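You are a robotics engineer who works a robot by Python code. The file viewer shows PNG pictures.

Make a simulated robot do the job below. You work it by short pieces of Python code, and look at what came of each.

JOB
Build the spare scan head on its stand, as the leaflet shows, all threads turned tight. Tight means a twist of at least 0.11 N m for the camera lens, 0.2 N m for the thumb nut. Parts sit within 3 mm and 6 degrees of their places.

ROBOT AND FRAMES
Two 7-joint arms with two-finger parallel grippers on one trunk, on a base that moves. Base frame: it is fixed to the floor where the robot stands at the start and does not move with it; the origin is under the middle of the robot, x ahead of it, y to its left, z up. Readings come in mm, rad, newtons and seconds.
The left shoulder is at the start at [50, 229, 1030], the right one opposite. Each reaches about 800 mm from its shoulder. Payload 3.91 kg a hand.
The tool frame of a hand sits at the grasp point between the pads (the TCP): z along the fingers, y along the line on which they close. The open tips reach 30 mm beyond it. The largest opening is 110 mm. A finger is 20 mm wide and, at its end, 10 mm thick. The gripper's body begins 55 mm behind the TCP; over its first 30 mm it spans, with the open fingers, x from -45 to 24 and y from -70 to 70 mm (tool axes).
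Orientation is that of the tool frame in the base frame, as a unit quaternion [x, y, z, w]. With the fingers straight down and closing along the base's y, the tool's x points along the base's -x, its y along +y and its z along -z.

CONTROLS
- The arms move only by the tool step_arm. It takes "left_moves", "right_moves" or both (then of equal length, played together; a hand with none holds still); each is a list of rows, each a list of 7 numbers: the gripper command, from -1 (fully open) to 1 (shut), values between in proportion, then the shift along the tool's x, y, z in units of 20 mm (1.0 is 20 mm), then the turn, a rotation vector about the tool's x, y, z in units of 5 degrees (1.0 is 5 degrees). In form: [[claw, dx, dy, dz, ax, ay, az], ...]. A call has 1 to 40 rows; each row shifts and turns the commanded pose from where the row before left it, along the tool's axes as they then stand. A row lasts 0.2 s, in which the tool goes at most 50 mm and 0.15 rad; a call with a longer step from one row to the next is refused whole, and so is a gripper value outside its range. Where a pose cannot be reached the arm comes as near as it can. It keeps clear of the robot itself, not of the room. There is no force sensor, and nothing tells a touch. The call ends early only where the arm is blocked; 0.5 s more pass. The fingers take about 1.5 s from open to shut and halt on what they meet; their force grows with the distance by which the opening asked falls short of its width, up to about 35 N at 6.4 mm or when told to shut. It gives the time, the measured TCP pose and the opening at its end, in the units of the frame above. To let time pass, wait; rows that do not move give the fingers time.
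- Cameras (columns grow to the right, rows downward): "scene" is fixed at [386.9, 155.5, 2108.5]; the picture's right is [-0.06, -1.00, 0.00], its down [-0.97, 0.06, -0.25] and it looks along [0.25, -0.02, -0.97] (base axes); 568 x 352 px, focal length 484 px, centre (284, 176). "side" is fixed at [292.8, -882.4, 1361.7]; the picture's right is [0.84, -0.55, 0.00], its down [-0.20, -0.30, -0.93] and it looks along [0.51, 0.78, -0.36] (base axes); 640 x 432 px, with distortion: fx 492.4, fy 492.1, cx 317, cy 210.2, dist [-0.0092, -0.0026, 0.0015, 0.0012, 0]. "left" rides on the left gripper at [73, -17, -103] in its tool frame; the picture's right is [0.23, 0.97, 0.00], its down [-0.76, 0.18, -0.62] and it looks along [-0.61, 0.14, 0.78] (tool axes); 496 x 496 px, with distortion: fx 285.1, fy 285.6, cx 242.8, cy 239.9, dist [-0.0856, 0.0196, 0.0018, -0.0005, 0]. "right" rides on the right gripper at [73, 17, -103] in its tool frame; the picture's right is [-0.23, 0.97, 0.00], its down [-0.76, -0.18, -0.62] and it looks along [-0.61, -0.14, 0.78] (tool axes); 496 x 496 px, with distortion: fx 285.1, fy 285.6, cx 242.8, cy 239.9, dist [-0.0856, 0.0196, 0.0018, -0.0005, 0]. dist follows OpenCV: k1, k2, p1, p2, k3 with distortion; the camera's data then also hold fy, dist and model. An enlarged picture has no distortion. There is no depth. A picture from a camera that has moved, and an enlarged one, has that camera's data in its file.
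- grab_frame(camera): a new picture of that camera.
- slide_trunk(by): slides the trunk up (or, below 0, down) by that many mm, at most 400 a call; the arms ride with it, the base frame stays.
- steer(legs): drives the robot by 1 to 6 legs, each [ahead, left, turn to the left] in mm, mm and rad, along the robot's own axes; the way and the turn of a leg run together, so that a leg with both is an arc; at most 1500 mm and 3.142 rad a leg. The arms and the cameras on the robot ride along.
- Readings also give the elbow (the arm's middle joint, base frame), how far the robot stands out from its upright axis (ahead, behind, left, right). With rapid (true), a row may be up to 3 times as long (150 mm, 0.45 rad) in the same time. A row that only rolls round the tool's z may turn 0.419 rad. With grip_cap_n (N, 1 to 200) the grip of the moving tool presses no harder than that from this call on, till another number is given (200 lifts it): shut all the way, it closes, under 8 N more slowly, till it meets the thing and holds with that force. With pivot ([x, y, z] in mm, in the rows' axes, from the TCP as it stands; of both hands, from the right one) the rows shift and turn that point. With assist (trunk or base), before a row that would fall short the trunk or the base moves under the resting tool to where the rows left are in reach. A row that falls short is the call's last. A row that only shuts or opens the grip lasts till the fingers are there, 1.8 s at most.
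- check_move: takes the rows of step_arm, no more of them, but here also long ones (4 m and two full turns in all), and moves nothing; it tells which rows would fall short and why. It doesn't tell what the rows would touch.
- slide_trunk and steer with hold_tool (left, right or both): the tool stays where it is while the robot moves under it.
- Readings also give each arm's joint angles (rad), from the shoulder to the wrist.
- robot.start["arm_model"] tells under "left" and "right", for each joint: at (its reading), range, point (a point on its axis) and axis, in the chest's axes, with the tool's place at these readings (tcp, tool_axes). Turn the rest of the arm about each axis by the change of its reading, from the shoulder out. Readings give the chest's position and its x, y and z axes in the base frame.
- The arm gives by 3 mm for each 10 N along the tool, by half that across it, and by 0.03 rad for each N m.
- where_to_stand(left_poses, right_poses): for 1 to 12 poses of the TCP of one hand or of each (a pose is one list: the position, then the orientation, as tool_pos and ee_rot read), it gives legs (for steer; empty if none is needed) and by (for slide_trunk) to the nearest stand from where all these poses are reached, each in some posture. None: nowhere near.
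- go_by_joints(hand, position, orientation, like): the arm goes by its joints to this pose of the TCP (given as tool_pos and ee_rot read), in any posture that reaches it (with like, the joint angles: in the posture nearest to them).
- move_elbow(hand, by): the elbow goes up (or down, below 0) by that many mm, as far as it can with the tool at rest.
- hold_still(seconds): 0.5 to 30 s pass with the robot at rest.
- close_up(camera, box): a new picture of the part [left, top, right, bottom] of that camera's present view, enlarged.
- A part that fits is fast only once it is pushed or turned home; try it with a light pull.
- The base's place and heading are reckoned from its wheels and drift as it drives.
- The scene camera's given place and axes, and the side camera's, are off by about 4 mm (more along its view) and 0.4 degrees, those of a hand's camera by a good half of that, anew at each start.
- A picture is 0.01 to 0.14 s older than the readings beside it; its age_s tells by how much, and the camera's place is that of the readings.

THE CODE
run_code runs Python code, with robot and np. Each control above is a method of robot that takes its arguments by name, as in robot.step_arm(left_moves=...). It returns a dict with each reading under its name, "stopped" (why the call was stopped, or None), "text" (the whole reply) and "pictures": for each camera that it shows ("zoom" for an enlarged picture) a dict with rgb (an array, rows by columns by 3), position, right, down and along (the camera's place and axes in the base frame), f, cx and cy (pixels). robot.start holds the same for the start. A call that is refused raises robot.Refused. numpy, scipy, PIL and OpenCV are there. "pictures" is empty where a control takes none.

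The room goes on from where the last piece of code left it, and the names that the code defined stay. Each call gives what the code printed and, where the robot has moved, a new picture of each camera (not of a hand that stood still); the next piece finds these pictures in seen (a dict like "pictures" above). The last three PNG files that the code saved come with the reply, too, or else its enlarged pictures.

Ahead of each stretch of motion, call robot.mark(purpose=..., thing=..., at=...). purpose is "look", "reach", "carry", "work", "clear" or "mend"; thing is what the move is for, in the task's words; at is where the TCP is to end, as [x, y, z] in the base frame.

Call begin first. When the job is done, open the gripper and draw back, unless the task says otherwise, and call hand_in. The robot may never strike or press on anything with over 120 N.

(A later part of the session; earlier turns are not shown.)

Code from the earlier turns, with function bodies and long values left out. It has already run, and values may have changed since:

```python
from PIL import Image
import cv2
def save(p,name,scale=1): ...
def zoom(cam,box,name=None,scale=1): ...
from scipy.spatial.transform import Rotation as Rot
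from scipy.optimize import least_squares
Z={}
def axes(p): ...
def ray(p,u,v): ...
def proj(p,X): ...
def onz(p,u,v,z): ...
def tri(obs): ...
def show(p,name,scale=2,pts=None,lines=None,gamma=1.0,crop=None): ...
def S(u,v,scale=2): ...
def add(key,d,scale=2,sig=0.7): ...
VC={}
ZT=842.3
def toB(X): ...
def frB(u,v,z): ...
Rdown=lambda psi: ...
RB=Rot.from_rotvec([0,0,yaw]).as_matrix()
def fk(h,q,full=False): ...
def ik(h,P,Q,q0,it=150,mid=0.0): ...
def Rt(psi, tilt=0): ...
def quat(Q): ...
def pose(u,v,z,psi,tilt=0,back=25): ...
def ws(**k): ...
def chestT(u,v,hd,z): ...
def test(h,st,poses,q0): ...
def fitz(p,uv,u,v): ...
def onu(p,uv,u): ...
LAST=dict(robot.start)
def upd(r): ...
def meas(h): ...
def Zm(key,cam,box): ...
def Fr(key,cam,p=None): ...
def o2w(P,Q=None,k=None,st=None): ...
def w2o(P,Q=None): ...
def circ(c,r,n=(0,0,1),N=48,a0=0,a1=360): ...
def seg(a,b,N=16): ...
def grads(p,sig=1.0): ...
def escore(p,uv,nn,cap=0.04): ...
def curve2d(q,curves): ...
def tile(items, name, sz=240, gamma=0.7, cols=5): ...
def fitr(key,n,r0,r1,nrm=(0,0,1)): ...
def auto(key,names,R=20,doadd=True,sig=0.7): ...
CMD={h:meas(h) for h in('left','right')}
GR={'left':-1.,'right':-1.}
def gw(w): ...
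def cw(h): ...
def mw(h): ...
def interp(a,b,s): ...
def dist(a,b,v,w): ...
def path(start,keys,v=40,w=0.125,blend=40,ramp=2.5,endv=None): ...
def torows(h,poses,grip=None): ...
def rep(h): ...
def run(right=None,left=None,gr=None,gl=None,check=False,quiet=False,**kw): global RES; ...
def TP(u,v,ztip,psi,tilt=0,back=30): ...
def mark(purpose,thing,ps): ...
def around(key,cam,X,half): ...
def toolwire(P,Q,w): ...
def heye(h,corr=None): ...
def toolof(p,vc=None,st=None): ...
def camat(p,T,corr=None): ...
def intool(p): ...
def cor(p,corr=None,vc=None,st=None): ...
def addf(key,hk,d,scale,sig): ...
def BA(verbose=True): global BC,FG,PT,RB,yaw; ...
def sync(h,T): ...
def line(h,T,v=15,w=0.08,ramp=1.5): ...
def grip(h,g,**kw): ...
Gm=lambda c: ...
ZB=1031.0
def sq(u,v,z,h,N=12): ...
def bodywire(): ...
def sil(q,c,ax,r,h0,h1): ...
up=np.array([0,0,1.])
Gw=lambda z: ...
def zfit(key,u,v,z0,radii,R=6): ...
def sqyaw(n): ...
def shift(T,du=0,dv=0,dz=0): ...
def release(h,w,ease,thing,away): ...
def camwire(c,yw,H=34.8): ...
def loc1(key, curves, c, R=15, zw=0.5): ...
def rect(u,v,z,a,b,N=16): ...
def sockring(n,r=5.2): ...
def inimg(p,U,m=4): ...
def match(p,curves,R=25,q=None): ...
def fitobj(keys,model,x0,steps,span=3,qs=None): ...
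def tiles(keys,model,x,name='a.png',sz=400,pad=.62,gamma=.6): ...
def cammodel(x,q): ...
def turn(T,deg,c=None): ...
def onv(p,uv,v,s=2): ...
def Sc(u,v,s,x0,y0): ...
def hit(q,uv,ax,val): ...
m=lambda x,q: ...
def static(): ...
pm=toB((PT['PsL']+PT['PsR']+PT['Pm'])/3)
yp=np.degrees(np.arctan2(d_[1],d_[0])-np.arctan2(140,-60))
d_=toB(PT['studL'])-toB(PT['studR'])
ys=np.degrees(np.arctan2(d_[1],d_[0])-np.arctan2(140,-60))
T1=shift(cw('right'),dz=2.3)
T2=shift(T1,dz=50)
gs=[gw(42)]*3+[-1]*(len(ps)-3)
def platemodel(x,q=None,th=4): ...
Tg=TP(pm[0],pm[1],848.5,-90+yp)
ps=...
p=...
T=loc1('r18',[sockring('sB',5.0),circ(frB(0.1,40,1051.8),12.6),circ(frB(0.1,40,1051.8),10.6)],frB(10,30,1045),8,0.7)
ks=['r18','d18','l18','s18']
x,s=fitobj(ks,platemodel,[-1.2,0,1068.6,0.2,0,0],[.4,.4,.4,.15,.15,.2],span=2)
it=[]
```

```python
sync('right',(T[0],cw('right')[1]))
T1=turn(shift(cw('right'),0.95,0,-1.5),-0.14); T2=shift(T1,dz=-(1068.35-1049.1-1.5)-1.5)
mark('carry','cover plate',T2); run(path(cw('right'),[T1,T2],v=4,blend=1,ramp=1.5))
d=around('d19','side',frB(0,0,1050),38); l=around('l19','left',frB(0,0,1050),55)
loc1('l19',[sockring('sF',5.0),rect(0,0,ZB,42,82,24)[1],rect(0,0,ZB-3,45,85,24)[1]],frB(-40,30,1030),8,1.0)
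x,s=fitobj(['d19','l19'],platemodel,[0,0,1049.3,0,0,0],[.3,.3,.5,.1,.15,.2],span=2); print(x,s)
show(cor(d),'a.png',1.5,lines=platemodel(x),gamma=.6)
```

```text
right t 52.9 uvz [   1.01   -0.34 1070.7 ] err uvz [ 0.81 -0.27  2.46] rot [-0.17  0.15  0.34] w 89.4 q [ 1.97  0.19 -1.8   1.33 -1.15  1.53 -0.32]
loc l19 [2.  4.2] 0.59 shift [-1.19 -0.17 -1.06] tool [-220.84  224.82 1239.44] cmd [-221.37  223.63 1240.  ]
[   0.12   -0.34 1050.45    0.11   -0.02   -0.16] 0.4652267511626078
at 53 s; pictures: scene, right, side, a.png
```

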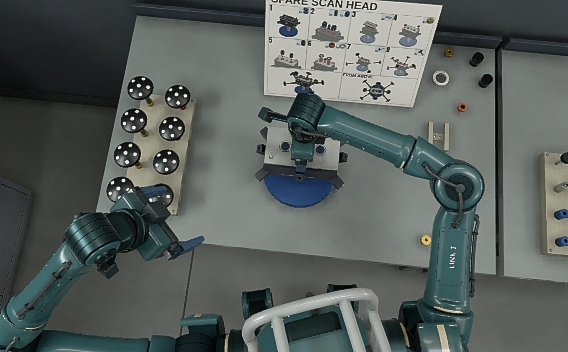

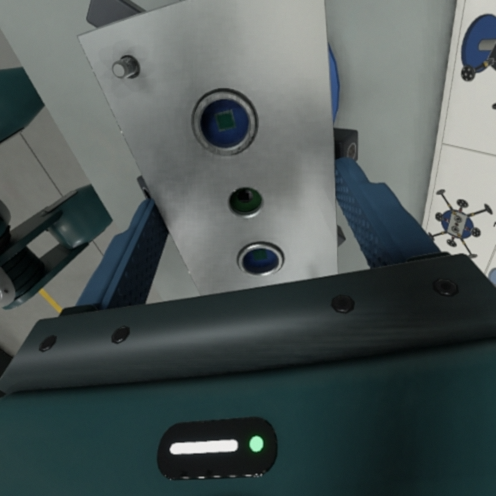

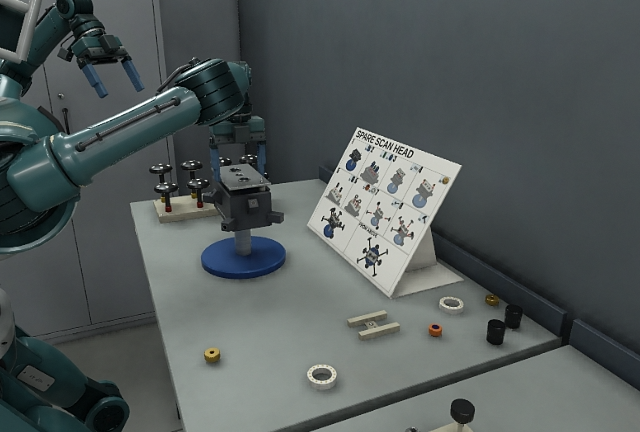

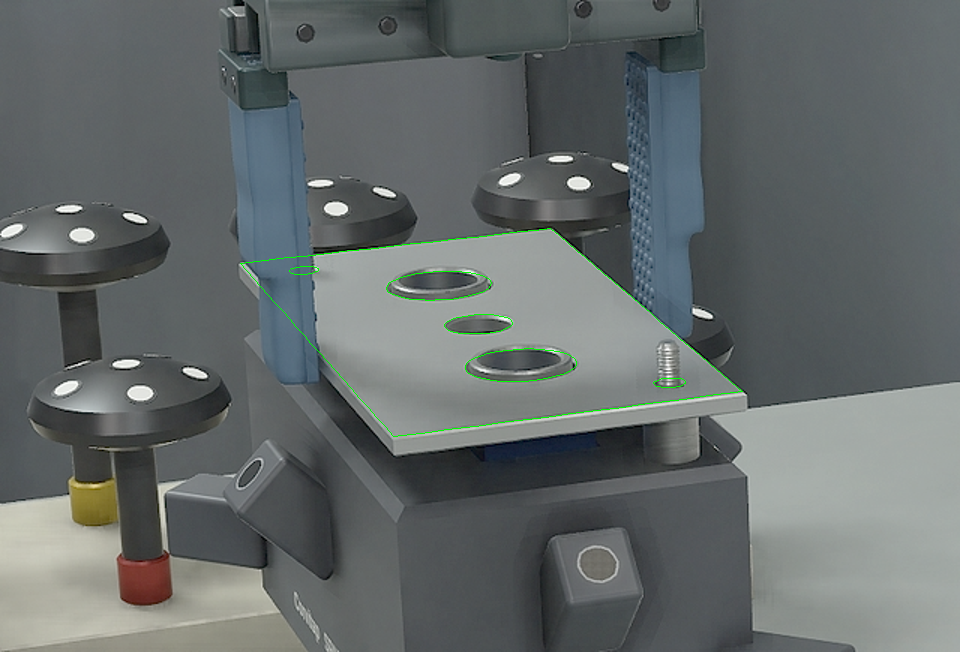

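```python
n1=toB(PT['N1']); print(n1)
T1=shift(cw('right'),dz=2.0); T2=shift(T1,dz=50)
mark('clear','cover plate',T2)
run([T1,T1],gr=[1,gw(102)],quiet=True)
ps=path(cw('right'),[shift(T1,dz=45),TP(-90,-250,1065,-25),TP(n1[0],n1[1],945,30),TP(n1[0],n1[1],872,35)],blend=50,w=0.14)
gs=[gw(102)]*4+[gw(42)]*(len(ps)-4)
r=run(ps,gr=gs,check=True)
if r.get('every row is in reach') is not None or 'every row is in reach' in r['text']:
    mark('reach','thumb nut',ps[-1]); run(ps,gr=gs)
    p=around('r20','right',PT['N1'],55)
    nutw=lambda c:[circ(c,4.0),circ(c,12.0)]
    T=loc1('r20',nutw(PT['N1']),PT['N1'])
    show(cor(p),'a.png',1.5,lines=nutw(PT['N1']),gamma=.7)
```

```text
[-151.63 -344.11  856.13]
20 rows; every row is in reach
right t 58.1 uvz [-150.22 -344.12  904.1 ] err uvz [ 1.42 -0.    2.1 ] rot [-0.06 -0.15  0.38] w 41.9 q [ 1.64  1.54 -1.89  2.4  -1.75  1.41 -2.71]
loc r20 [-7.6 -2.1] 0.34 shift [-0.12  1.02  0.04] tool [-150.89 -343.88  904.3 ] cmd [-151.63 -344.11  902.  ]
at 58 s; pictures: scene, right, side, a.png
```

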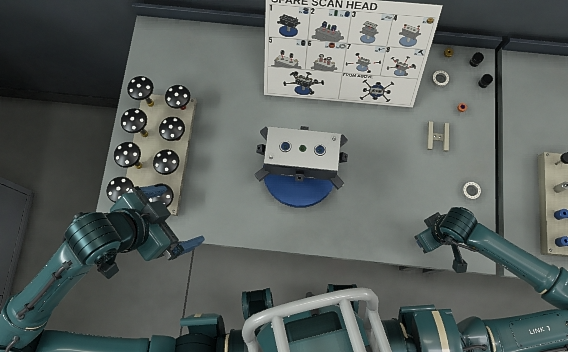

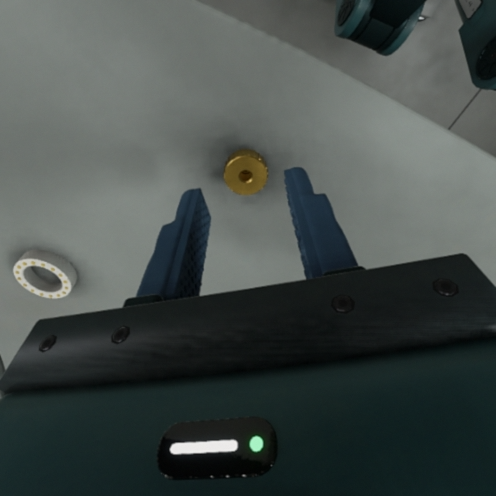

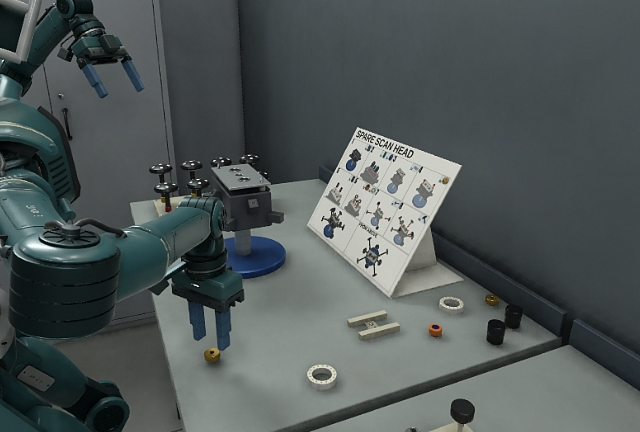

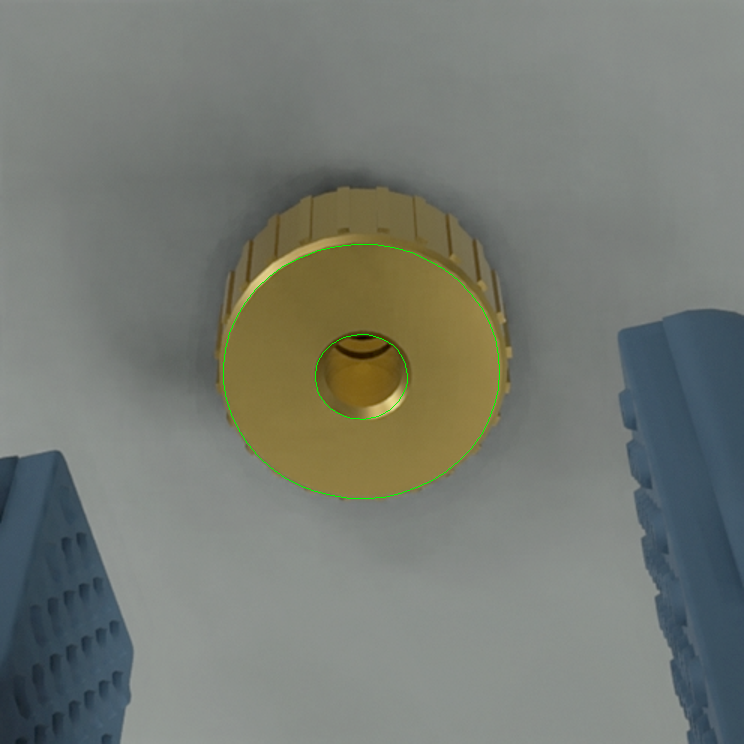

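```python
def fingers(T,w,q):
    P,Q=T; v=(np.array(q['position'])-P)@Q; sx=np.sign(v[0]); L=[]
    for s in(1,-1):
        y=s*(w/2+0.7); f=lambda a,b:seg(P+Q@np.array(a,float),P+Q@np.array(b,float),10)
        L+=[f((sx*9.5,y,0),(sx*9.5,y,27)),f((sx*9.4,y,28.8),(sx*9.4,y+s*6,28.8))]
        if v[1]*s<abs(y): L+=[f((-sx*9.5,y,0),(-sx*9.5,y,27)),f((-9,y,28.8),(9,y,28.8))]
    return L
def loc2(hk,curves,c,okeys):
    # tool position from the hand picture of known things plus the fingers in other pictures
    p=Z[hk]; T0=toolof(p); q0=cor(p); d,s=match(p,curves,6); o,dd=ray(q0,*(proj(q0,c)[0]+d)); e=(np.eye(3)-np.outer(dd,dd))@(np.array(c)-o)
    m=lambda x,q:fingers((T0[0]+e+x[0]*dd,T0[1]),p['w'],q)
    x,s2=fitobj(okeys,m,[0.],[1.0],span=3); dx=e+x[0]*dd
    v=VC.get(p['pose'],np.zeros(6)).copy(); v[:3]+=dx; VC[p['pose']]=v; T=toolof(p)
    print('loc2',dx@RB,round(s2,2),'tool',toB(T[0]),'cmd',toB(cw(p['cam'])[0])); return T
d=around('d20','side',T[0]-[0,0,25],36)
T=loc2('r20',nutw(PT['N1']),PT['N1'],['d20'])
show(cor(d),'a.png',1.2,lines=fingers(T,LAST['right_width'],cor(d))+nutw(PT['N1']),gamma=.7)
```

```text
loc2 [ 0.29  0.13 -0.65] 0.53 tool [-150.59 -343.76  903.65] cmd [-151.63 -344.11  902.  ]
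at 58 s; pictures: a.png
```

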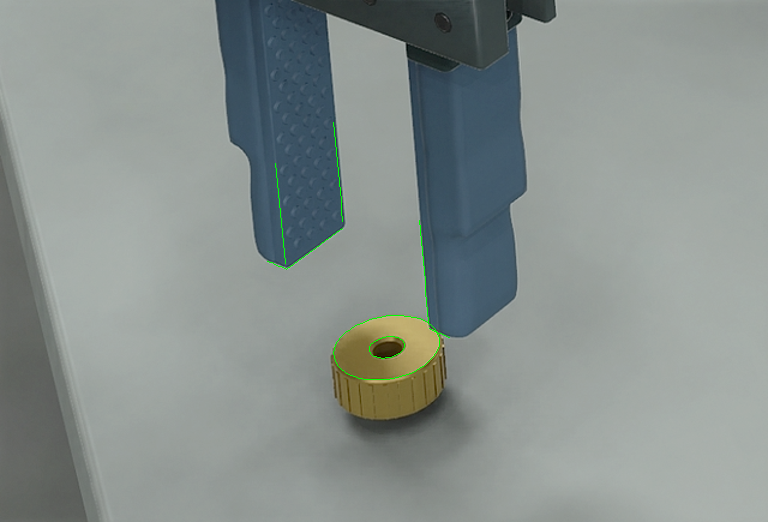

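```python
sync('right',(T[0],cw('right')[1]))
Tg=TP(n1[0],n1[1],845.3,35); mark('reach','thumb nut',Tg)
run(line('right',Tg,v=12),quiet=True); grip('right',1)
ps=path(cw('right'),[TP(n1[0],n1[1]+10,1030,35),TP(-70,-60,1110,45),TP(-30,70,1100,55),TP(-30,70,1068.3,55)],blend=60)
r=run(ps,check=True)
def nutmodel(x,q=None):
    c=frB(*x[:3]); L=[circ(c,4.1,N=32),circ(c,12.0)]
    if q is not None:
        L+=sil(q,c,up,12.9,-1.5,-9.5)
        v=np.array(q['position'])-c; a=np.degrees(np.arctan2(v[1],v[0])); t=np.radians(np.linspace(a-75,a+75,20)); L.append(c+np.c_[12.7*np.cos(t),12.7*np.sin(t),-10.3+0*t])
    return L
def static(): return platemodel([0.1,-0.1,1050.3,0.05])[1:]+[circ(frB(0.1,s*40,1051.8),10.6) for s in(1,-1)]+[sockring('sF',5.0),sockring('sL',5.0)]
if 22<LAST['right_width']<28 and 'every row is in reach' in r['text']:
    mark('carry','thumb nut',ps[-1]); run(ps)
    p=around('r21','right',frB(-20,60,1060),100); d=around('d21','side',frB(-30,70,1060),36); l=around('l21','left',frB(-30,60,1055),42)
    loc1('l21',static(),frB(-30,60,1050),8,1.0); T=loc1('r21',static(),frB(-30,60,1050),8,.7)
    ks=['r21','d21','l21']; c=toB(T[0]); x,s=fitobj(ks,nutmodel,[c[0],c[1],c[2]-19.2],[.6,.6,.6]); print(x,s); tiles(ks,nutmodel,x,pad=.9)
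    show(cor(p),'b.png',1.2,lines=static(),gamma=.7)
```

```text
right t 60.0 uvz [-152.57 -344.01  873.8 ] err uvz [-0.94  0.11 -1.5 ] rot [-0.06 -0.15  0.26] w 23.5 q [ 1.57  1.52 -1.93  2.37 -1.84  1.32 -2.7 ]
19 rows; every row is in reach
right t 64.2 uvz [ -33.21   69.42 1098.1 ] err uvz [-3.21 -0.58 -0.2 ] rot [ 0.12 -0.19  0.41] w 23.5 q [ 1.93 -0.01 -1.63  1.17 -1.22  1.65 -2.75]
loc l21 [0.6 4.9] 0.44 shift [-0.73  0.16 -1.01] tool [-220.34  225.16 1239.49] cmd [-221.37  223.63 1240.  ]
loc r21 [-1.8 -6.3] 0.41 shift [0.81 1.26 0.32] tool [ -32.25   70.71 1097.86] cmd [ -30.    70.  1098.3]
[ -31.62   71.48 1079.05] 0.3312260046812629
at 64 s; pictures: scene, right, side, a.png, b.png
```

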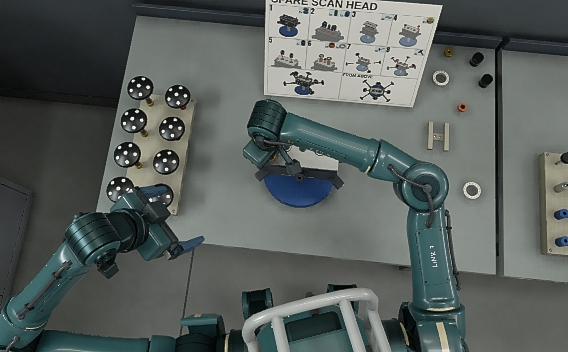

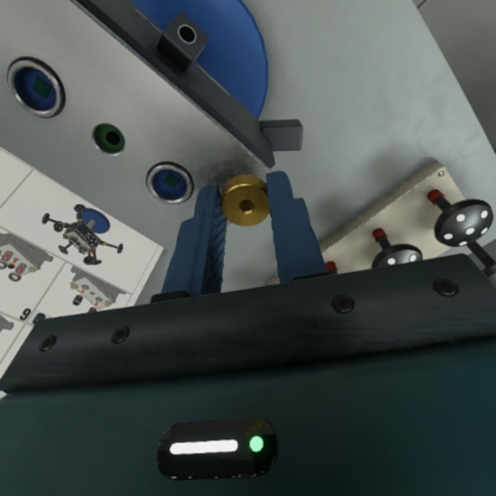

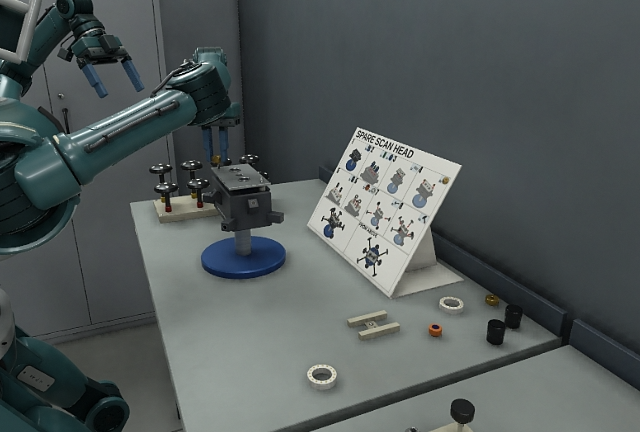

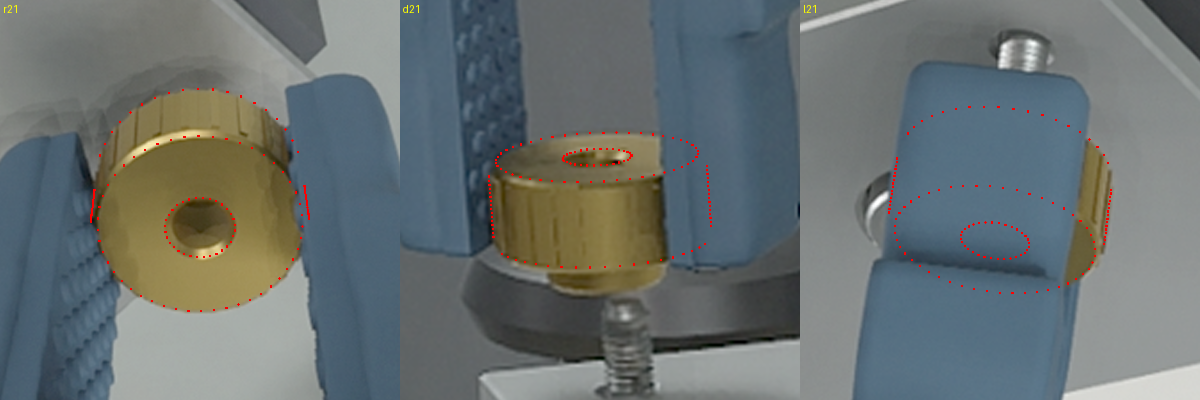

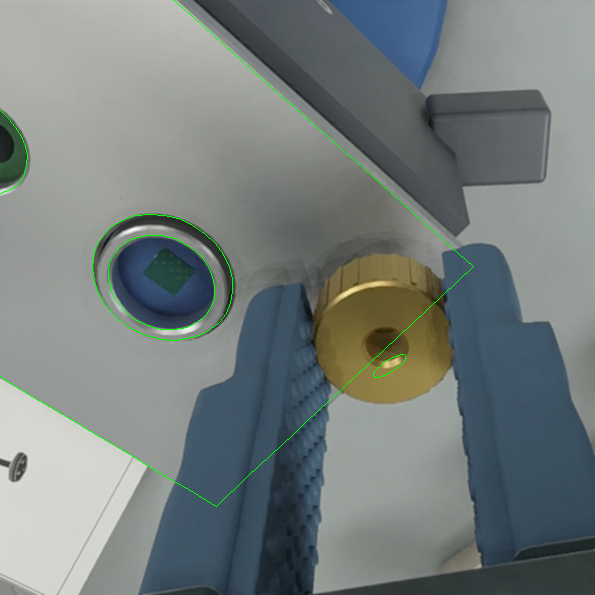

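```python
sync('right',(T[0],cw('right')[1])); noff=(frB(*x)-T[0])@T[1]; print('nut in tool',noff)
T1=shift(cw('right'),1.6,-1.5,-2.5); T2=shift(T1,dz=-6.5)
mark('carry','thumb nut',T2); run(path(cw('right'),[T1,T2],v=3,blend=1,ramp=1.2))
def nutlook(tag,u,v,z0,left=True,name='a.png'):
    p=around('r'+tag,'right',frB(u,v,z0-8),90); d=around('d'+tag,'side',frB(u,v,z0-8),36); ks=['r'+tag,'d'+tag]
    if left:
        l=around('l'+tag,'left',frB(u,v,z0-8),42); loc1('l'+tag,static(),frB(u,v,1050),8,1.0); ks.append('l'+tag)
    T=loc1('r'+tag,static(),frB(u,v,1050),8,.7)
    x,s=fitobj(ks,nutmodel,[u,v,z0],[.4,.4,1.0]); print('nut',x,round(s,2),'in tool',(frB(*x)-T[0])@T[1]); tiles(ks,nutmodel,x,name,pad=.9); return x,T
x,T=nutlook('22',-30,70,toB(mw('right')[0])[2]-18.8)
```

```text
nut in tool [-0.95 -0.05 18.82]
right t 65.5 uvz [ -31.13   70.28 1088.2 ] err uvz [-0.48  1.08 -0.66] rot [ 0.22 -0.13  0.41] w 23.5 q [ 1.91 -0.   -1.64  1.18 -1.23  1.64 -2.75]
loc l22 [0.4 4.3] 0.42 shift [-0.62  0.17 -0.88] tool [-220.2   225.32 1239.52] cmd [-221.37  223.63 1240.  ]
loc r22 [ 1.9 -2.3] 0.29 shift [0.61 0.02 0.12] tool [ -30.44   69.76 1089.12] cmd [ -30.65   69.21 1088.86]
nut [ -29.86   70.49 1070.51] 0.32 in tool [-0.88 -0.06 18.61]
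at 65 s; pictures: scene, right, side, a.png
```

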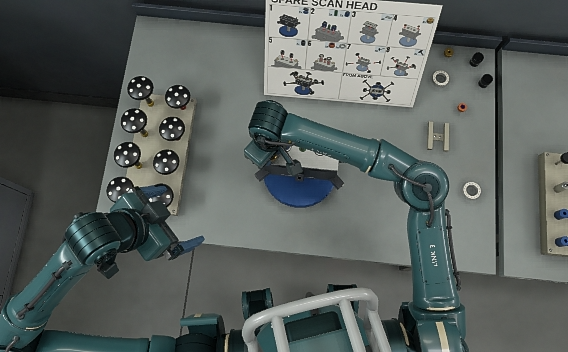

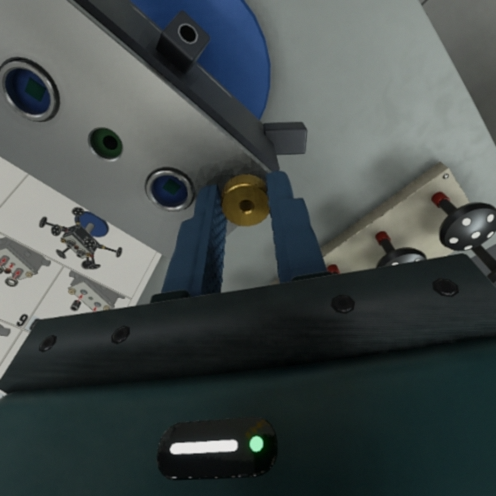

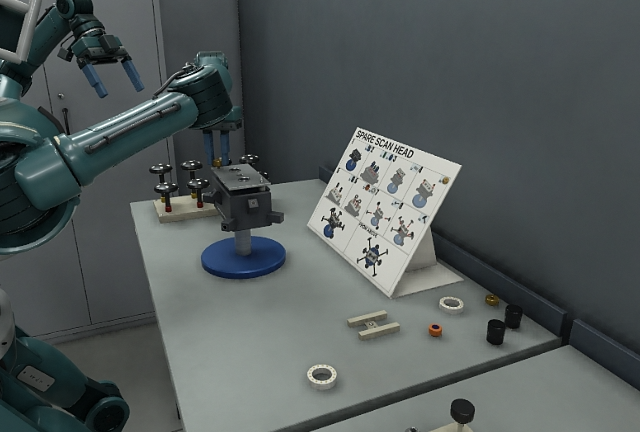

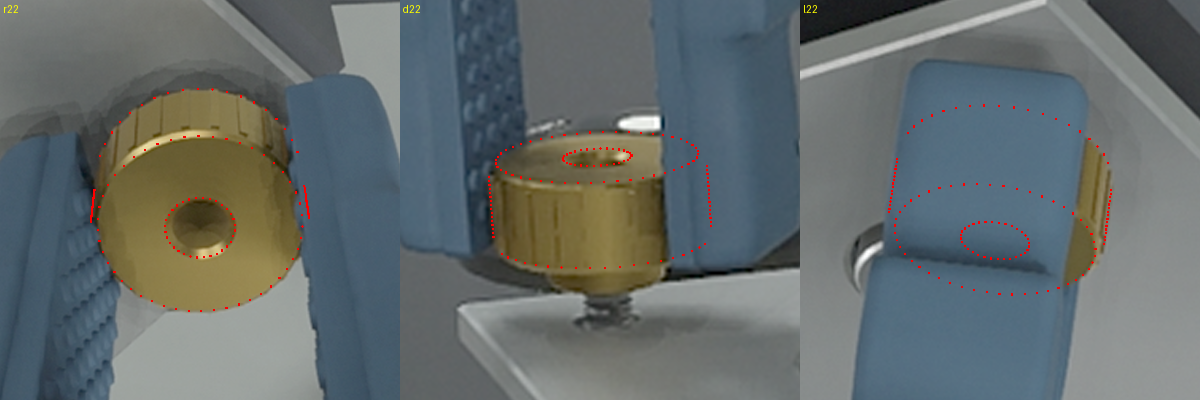

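```python
T2=shift(cw('right'),0,-0.3,-4); mark('carry','thumb nut',T2); run(line('right',T2,v=2,ramp=0))
x,T=nutlook('23',-30,70,toB(mw('right')[0])[2]-18.7)
```

```text
right t 66.3 uvz [ -31.23   70.26 1088.2 ] err uvz [-0.58  1.36  3.34] rot [ 0.28 -0.23  0.41] w 23.5 q [ 1.91 -0.   -1.64  1.18 -1.23  1.63 -2.75]
loc l23 [-3.8  3.1] 0.41 shift [ 0.14  0.99 -0.76] tool [-220.94  225.32 1239.26] cmd [-221.37  223.63 1240.  ]
loc r23 [ 1.9 -2.6] 0.3 shift [0.65 0.06 0.14] tool [ -30.49   69.73 1089.12] cmd [ -30.65   68.91 1084.86]
nut [ -29.85   70.54 1070.39] 0.31 in tool [-0.94 -0.05 18.73]
at 66 s; pictures: scene, side, a.png
```

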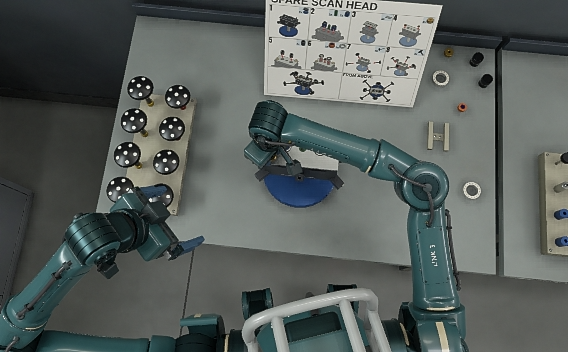

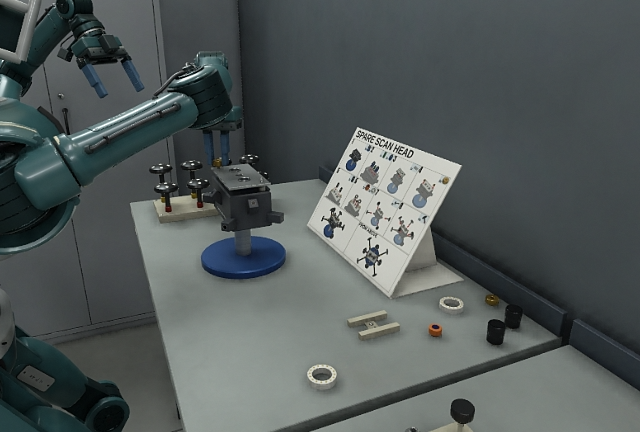

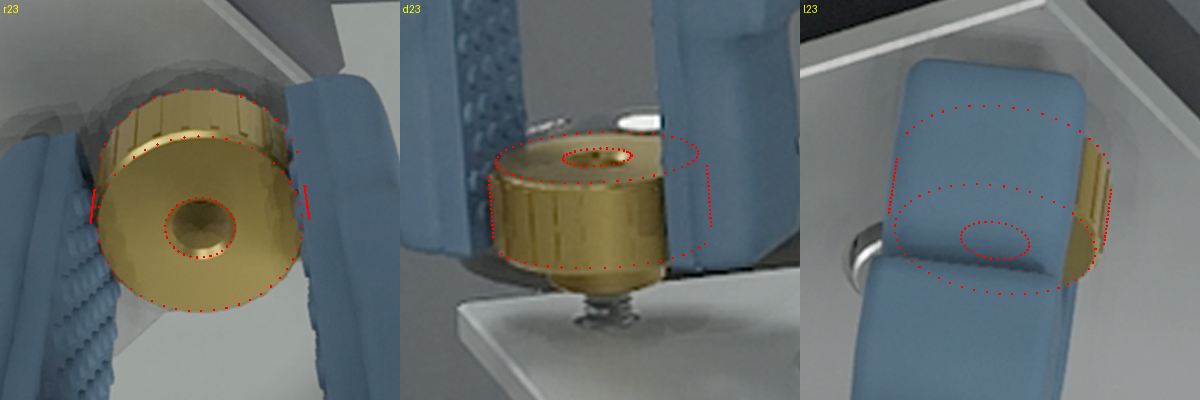

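```python
def rollrows(deg,g,mx=23.5):
    n=int(np.ceil((abs(deg)-mx)/mx))+2; w=np.ones(n); w[0]=w[-1]=0.5; w=w/w.sum()*deg
    return [[g,0,0,0,0,0,float(a/5)] for a in w]
def rawrun(h,rows,pivot=None,quiet=False,**kw):
    k=dict(kw); 
    if pivot is not None: k['pivot']=[float(a) for a in pivot]
    r=upd(robot.step_arm(**{h+'_moves':rows},**k)); P,Q=CMD[h]; pv=np.zeros(3) if pivot is None else np.array(pivot,float)
    for w in rows:
        c=P+Q@pv+Q@(np.array(w[1:4])*20); Q=Q@Rot.from_rotvec(np.radians(np.array(w[4:7])*5)).as_matrix(); P=c-Q@pv
    CMD[h]=(P,Q); GR[h]=rows[-1][0]
    if not quiet or r.get('stopped'): rep(h)
    if r.get('stopped'): print(r['text'][:500]); CMD[h]=meas(h)
    return r
Q=cw('right')[1]; e=Q.T@(RB@np.array([0,0.4,1.3]))/20
rows=[[1,*map(float,e),0,0,0]]+rollrows(322,1)
mark('work','thumb nut',cw('right'))
try: rawrun('right',rows,pivot=[-0.93,-0.05,0])
except robot.Refused as ex: print('refused',ex)
x,T=nutlook('24',-30,70,toB(mw('right')[0])[2]-18.7)
```

```text
right t 69.9 uvz [ -29.45   69.35 1087.8 ] err uvz [0.63 0.24 1.64] rot [-0.07 -0.09  0.29] w 23.5 q [ 2.27 -0.14 -2.23  1.18 -0.6   1.31  2.62]
loc l24 [-4.   2.5] 0.38 shift [ 0.24  0.99 -0.64] tool [-220.75  225.39 1239.47] cmd [-221.37  223.63 1240.  ]
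loc r24 [-4.1 -7.9] 0.37 shift [-0.57  1.71  0.42] tool [ -30.22   69.96 1088.66] cmd [ -30.07   69.11 1086.16]
nut [ -29.94   71.16 1069.29] 0.39 in tool [-1.22 -0.3  19.37]
at 70 s; pictures: scene, right, side, a.png
```

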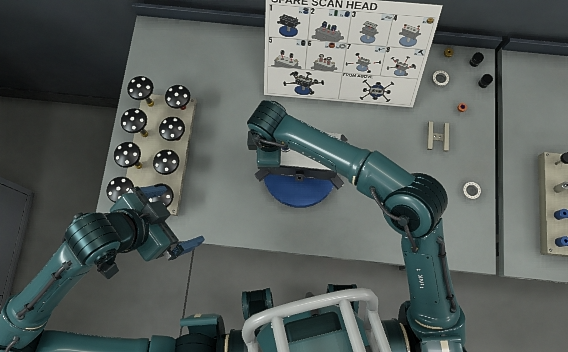

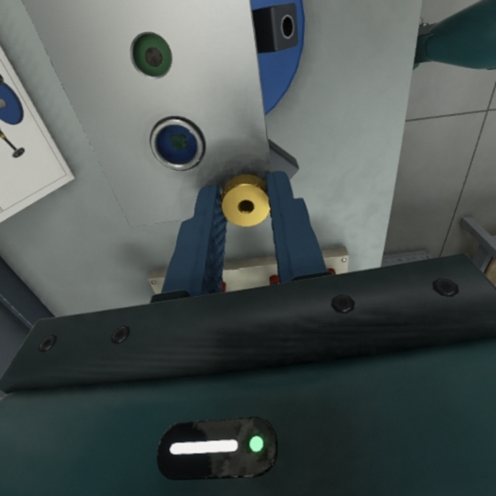

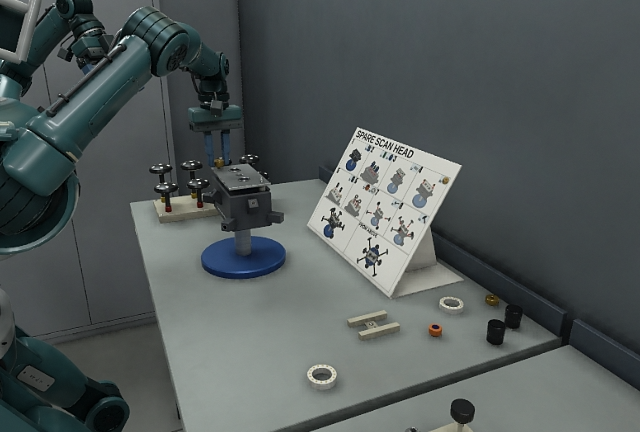

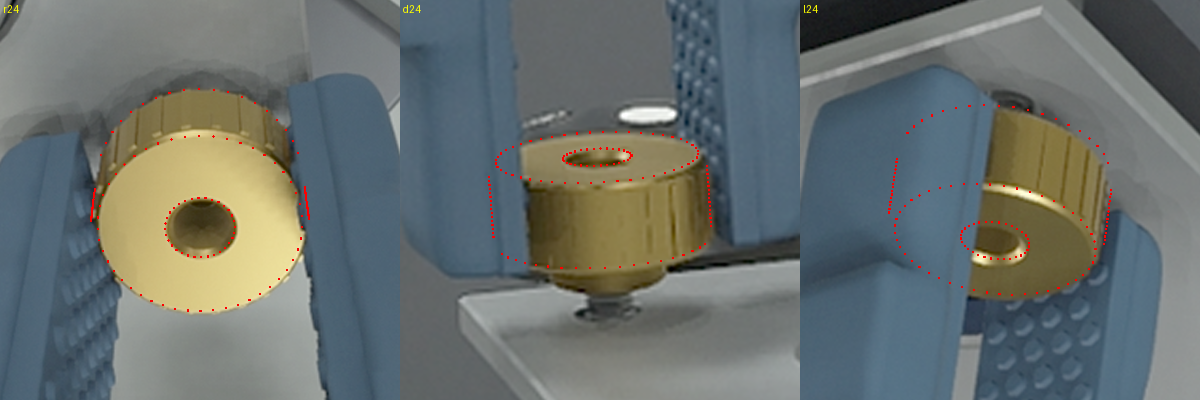

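```python
mark('work','thumb nut',cw('right'))
Q=cw('right')[1]; e=(np.array([-0.93,-0.05,0])+Q.T@(RB@np.array([0,0.2,1.0])))/20
rows=[[gw(33),0,0,0,0,0,0],[gw(33),*map(float,e),0,0,-1.0]]+rollrows(-322,gw(33))
rawrun('right',rows)
x,T=nutlook('25',-30,70,1069.4)
```

```text
right t 73.9 uvz [ -28.94   69.33 1087.5 ] err uvz [ 1.13 -0.91  0.34] rot [ 0.07 -0.09  0.43] w 32.2 q [ 1.85 -0.01 -1.56  1.18 -1.31  1.69 -2.83]
loc l25 [-3.5  3.4] 0.4 shift [ 0.06  0.94 -0.81] tool [-220.6   225.14 1239.3 ] cmd [-221.37  223.63 1240.  ]
loc r25 [-3.2 -1.1] 0.29 shift [-0.34  0.61  0.06] tool [ -29.84   69.4  1088.11] cmd [ -30.07   70.24 1087.16]
nut [ -30.02   70.57 1069.39] 0.4 in tool [-0.94  0.76 18.72]
at 74 s; pictures: scene, right, side, a.png
```

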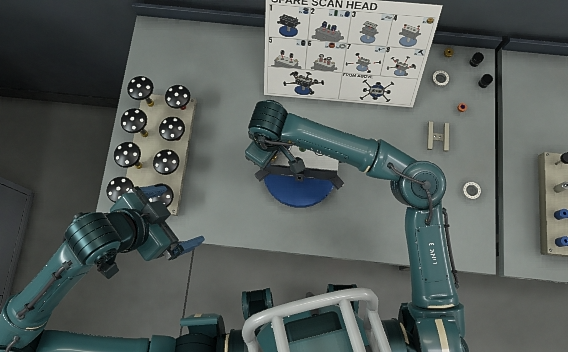

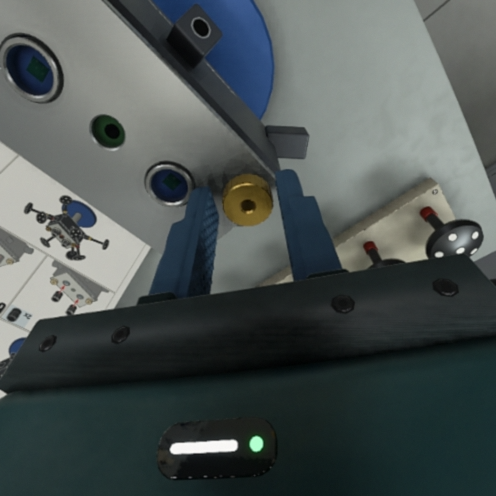

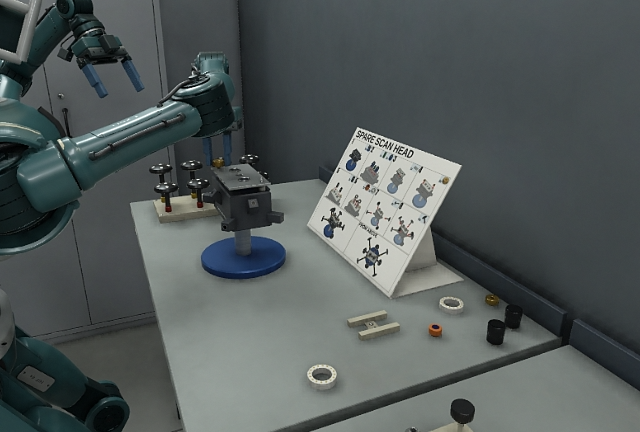

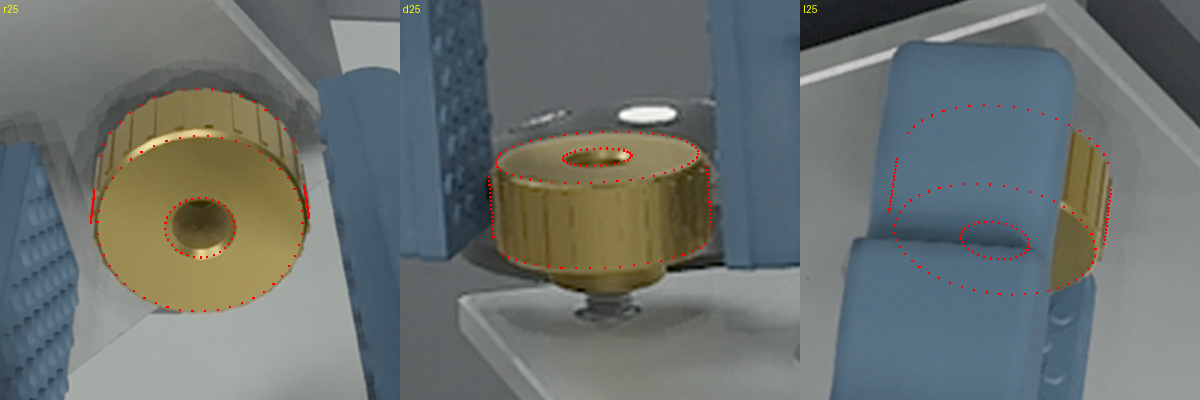

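```python
CAP=20
def nutz(tag,u,v,z0):
    d=around('d'+tag,'side',frB(u,v,z0-8),36)
    x,s=fitobj(['d'+tag],lambda x,q:nutmodel([x[0],v,x[1]],q),[u,z0],[.25,.5],span=2); return x,s
def yawerr(h):
    return np.degrees(Rot.from_matrix(mw(h)[1]@cw(h)[1].T).as_rotvec()[2])
mark('work','thumb nut',shift(cw('right'),dz=-2.5))
rawrun('right',[[gw(33),-0.8/20,0.7/20,2.3/20,0,0,0]],quiet=True)
z=1069.4
for i in range(3):
    rawrun('right',[[1,0,0,0,0,0,0]]+rollrows(328,1),grip_cap_n=CAP)
    x,s=nutz('26',-30,70.5,z-1); print('nut z',x,s); 
    if z-x[1]<0.5: break
    z=x[1]
    dz=min(0.9,toB(cw('right')[0])[2]-30-1053.6)
    rawrun('right',[[gw(32),0,0,0,0,0,0],[gw(32),0,0,dz/20,0,0,-1]]+rollrows(-323,gw(32)),quiet=True)
x,T=nutlook('27',-30,70,z)
```

```text
right t 79.1 uvz [ -31.32   69.64 1082.7 ] err uvz [-1.04 -1.64 -2.16] rot [0.16 0.02 0.23] w 23.5 q [ 2.26 -0.14 -2.22  1.18 -0.62  1.31  2.65]
nut z [ -29.95 1068.43] 0.4764296288321308
right t 88.5 uvz [ -30.49   70.69 1082.8 ] err uvz [-0.21 -0.59 -1.16] rot [0.16 0.02 0.23] w 24.2 q [ 2.25 -0.13 -2.19  1.18 -0.65  1.32  2.66]
nut z [ -30.01 1067.4 ] 0.48224141164441753
right t 97.3 uvz [ -31.28   70.56 1083.7 ] err uvz [-1.   -0.72  0.1 ] rot [ 0.09 -0.07 -0.25] w 23.7 q [ 2.23 -0.12 -2.17  1.18 -0.68  1.33  2.69]
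nut z [ -30.01 1066.53] 0.49261591414130373
loc l27 [-4.5  0.9] 0.36 shift [ 0.53  1.01 -0.32] tool [-220.67  225.17 1240.15] cmd [-221.37  223.63 1240.  ]
loc r27 [ 0.7 -3.5] 0.3 shift [0.57 0.41 0.18] tool [ -30.83   71.04 1082.94] cmd [ -30.28   71.28 1083.6 ]
nut [ -29.9    70.52 1066.66] 0.38 in tool [-0.04 -1.13 16.28]
at 101 s; pictures: scene, right, side, a.png
```

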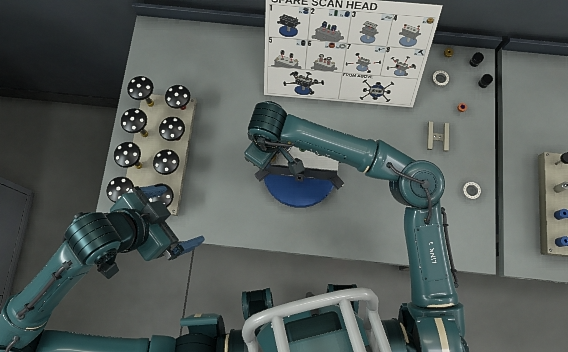

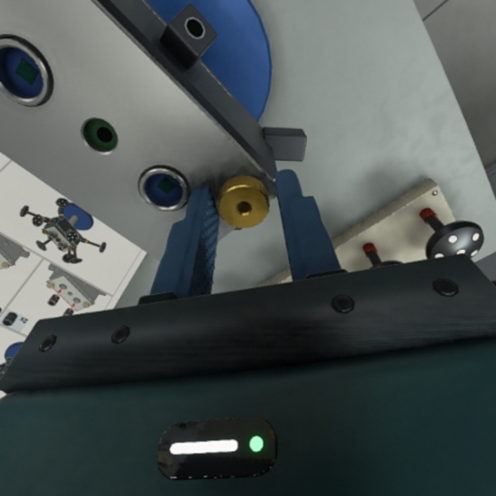

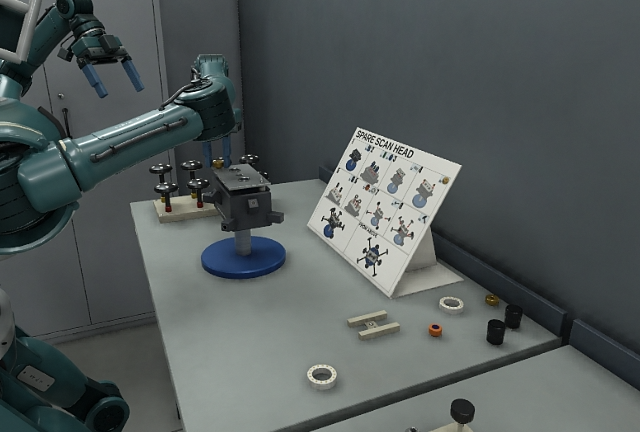

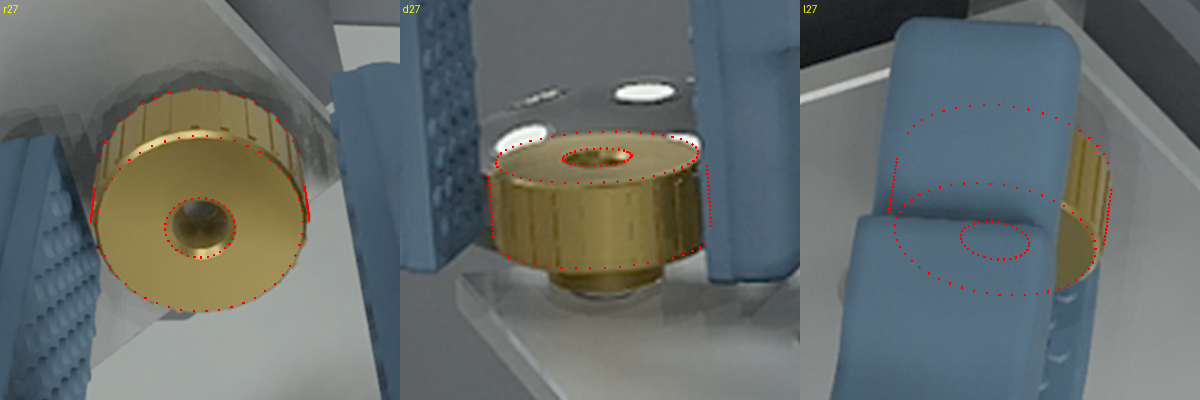

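```python
mark('work','thumb nut',cw('right'))
rawrun('right',[[gw(32),0,-0.7/20,-0.7/20,0,0,0]],quiet=True)
z=1066.53
for i in range(3):
    rawrun('right',[[1,0,0,0,0,0,0]]+rollrows(328,1),grip_cap_n=CAP)
    x,s=nutz('28',-30,70.5,z-.6); print('nut z',x,s); dzz=z-x[1]; z=x[1]
    if dzz<0.7 or i==2: break
    rawrun('right',[[gw(32),0,0,0,0,0,0]]+rollrows(-328,gw(32)),quiet=True)
x,T=nutlook('29',-30,70,z)
Zm('tw0','right',[100,0,380,280]);
```

```text
right t 106.4 uvz [ -30.21   70.23 1083.7 ] err uvz [-0.53 -0.7  -0.6 ] rot [ 0.07  0.09 -0.09] w 23.8 q [ 2.23 -0.12 -2.16  1.18 -0.69  1.34  2.69]
nut z [ -29.92 1065.66] 0.48929327840257475
right t 115.2 uvz [ -31.34   69.74 1084.1 ] err uvz [-1.67 -1.19 -0.2 ] rot [-0.07 -0.09  0.07] w 23.8 q [ 2.22 -0.11 -2.14  1.18 -0.71  1.35  2.69]
nut z [ -29.94 1065.11] 0.4812364403604318
loc l29 [-4.6  0.5] 0.37 shift [ 0.59  1.   -0.24] tool [-220.55  225.13 1240.23] cmd [-221.37  223.63 1240.  ]
loc r29 [ 3.3 -5.4] 0.38 shift [0.86 0.92 0.28] tool [ -30.24   70.9  1084.93] cmd [ -29.67   70.93 1084.3 ]
nut [ -29.92   70.96 1065.26] 0.41 in tool [-0.08 -0.29 19.68]
at 115 s; pictures: scene, right, side, a.png
```

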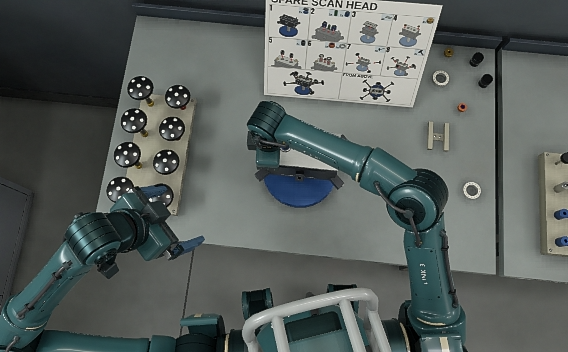

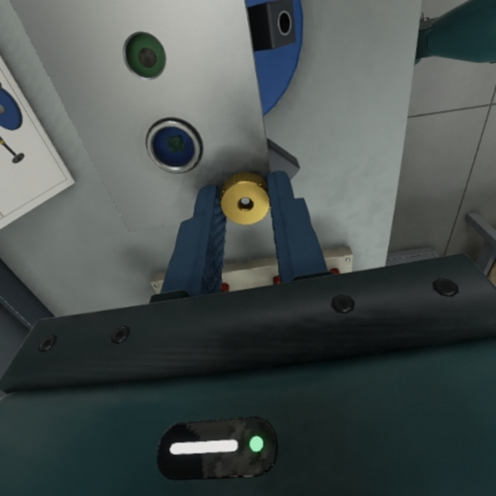

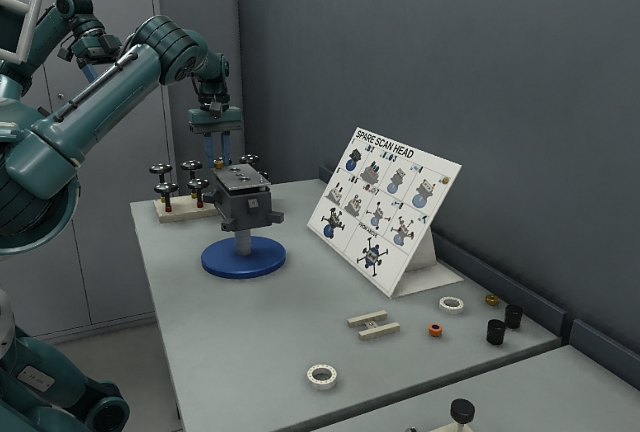

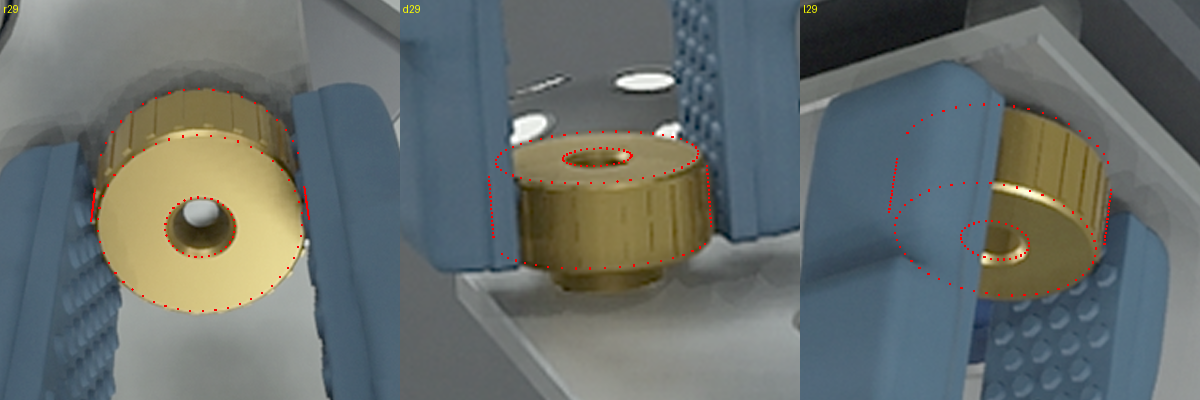

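```python
def handrot(k0,k1,verbose=True):
    # tool motion between two hand pictures, from tracked points on the plate, table and floor
    a,b=[cv2.cvtColor(np.asarray(Z[k]['rgb']).astype(np.uint8),cv2.COLOR_RGB2GRAY) for k in(k0,k1)]
    p=Z[k0]; T=toolof(p); q=camat(p,T)
    pts=cv2.goodFeaturesToTrack(a,300,0.01,8,blockSize=7); nx,st,_=cv2.calcOpticalFlowPyrLK(a,b,pts,None,winSize=(21,21),maxLevel=2)
    X=[];U=[]
    for u0,u1,s in zip(pts[:,0],nx[:,0],st[:,0]):
        if not s: continue
        o,d=ray(q,*u0); 
        if d[2]>-0.05: continue
        Y=o+d*(1050.5-o[2])/d[2]; yb=toB(Y); yt=(Y-T[0])@T[1]
        if abs(yt[1])<60 and yt[0]<16: continue
        if not(abs(yb[0])<46 and abs(yb[1])<86):
            Y=o+d*(ZT-o[2])/d[2]
            if toB(Y)[0]<-220: Y=o+d*(0-o[2])/d[2]
        X.append(Y);U.append(u1)
    X=np.array(X);U=np.array(U)
    f=lambda x:np.r_[(proj(camat(Z[k1],(T[0]+x[:3],Rot.from_rotvec(np.radians(x[3:])).as_matrix()@T[1])),X)-U).ravel()/0.15,x[:3]/1.0,x[3:5]/0.2]
    s=least_squares(f,np.zeros(6),loss='cauchy')
    if verbose: print('n',len(X),'move',s.x[:3]@RB,'rot deg',np.round(s.x[3:]@RB,3),'med res',np.median(np.abs(s.fun))*0.15)
    return s.x
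nb=[215,165,275,235]
Zm('na','right',nb)
mark('work','thumb nut',cw('right'))
rawrun('right',[[1,0,0,0,0,0,0],[1,0,0,0,0,0,1.2],[1,0,0,0,0,0,1.2]],grip_cap_n=28)
Zm('nb','right',nb); Zm('tw0','right',[60,0,340,280]); q0=np.array(LAST['right_joint angles'])
mark('clear','thumb nut',cw('right'))
rawrun('right',[[gw(36),0,0,0,0,0,0]])
Zm('tw1','right',[60,0,340,280]); print(np.round(np.array(LAST['right_joint angles'])-q0,4).tolist())
handrot('tw0','tw1')
Image.fromarray(np.hstack([Z['na']['rgb'],Z['nb']['rgb']]).astype(np.uint8)).save('a.png')
```

```text
right t 116.1 uvz [ -31.21   70.17 1084.1 ] err uvz [-1.54 -0.77 -0.2 ] rot [-0.08  0.08  0.49] w 23.6 q [ 2.23 -0.13 -2.17  1.18 -0.67  1.33  2.88]
right t 116.6 uvz [ -31.21   70.17 1084.2 ] err uvz [-1.54 -0.77 -0.1 ] rot [0.   0.   0.23] w 35.4 q [ 2.23 -0.13 -2.17  1.18 -0.67  1.33  2.88]
[0.0, 0.0, 0.0, 0.0, 0.0, 0.0, 0.001]
n 152 move [ 0.04 -0.03  0.13] rot deg [ 0.07  0.1  -0.25] med res 0.1583992083261592
at 117 s; pictures: scene, right, side, a.png
```

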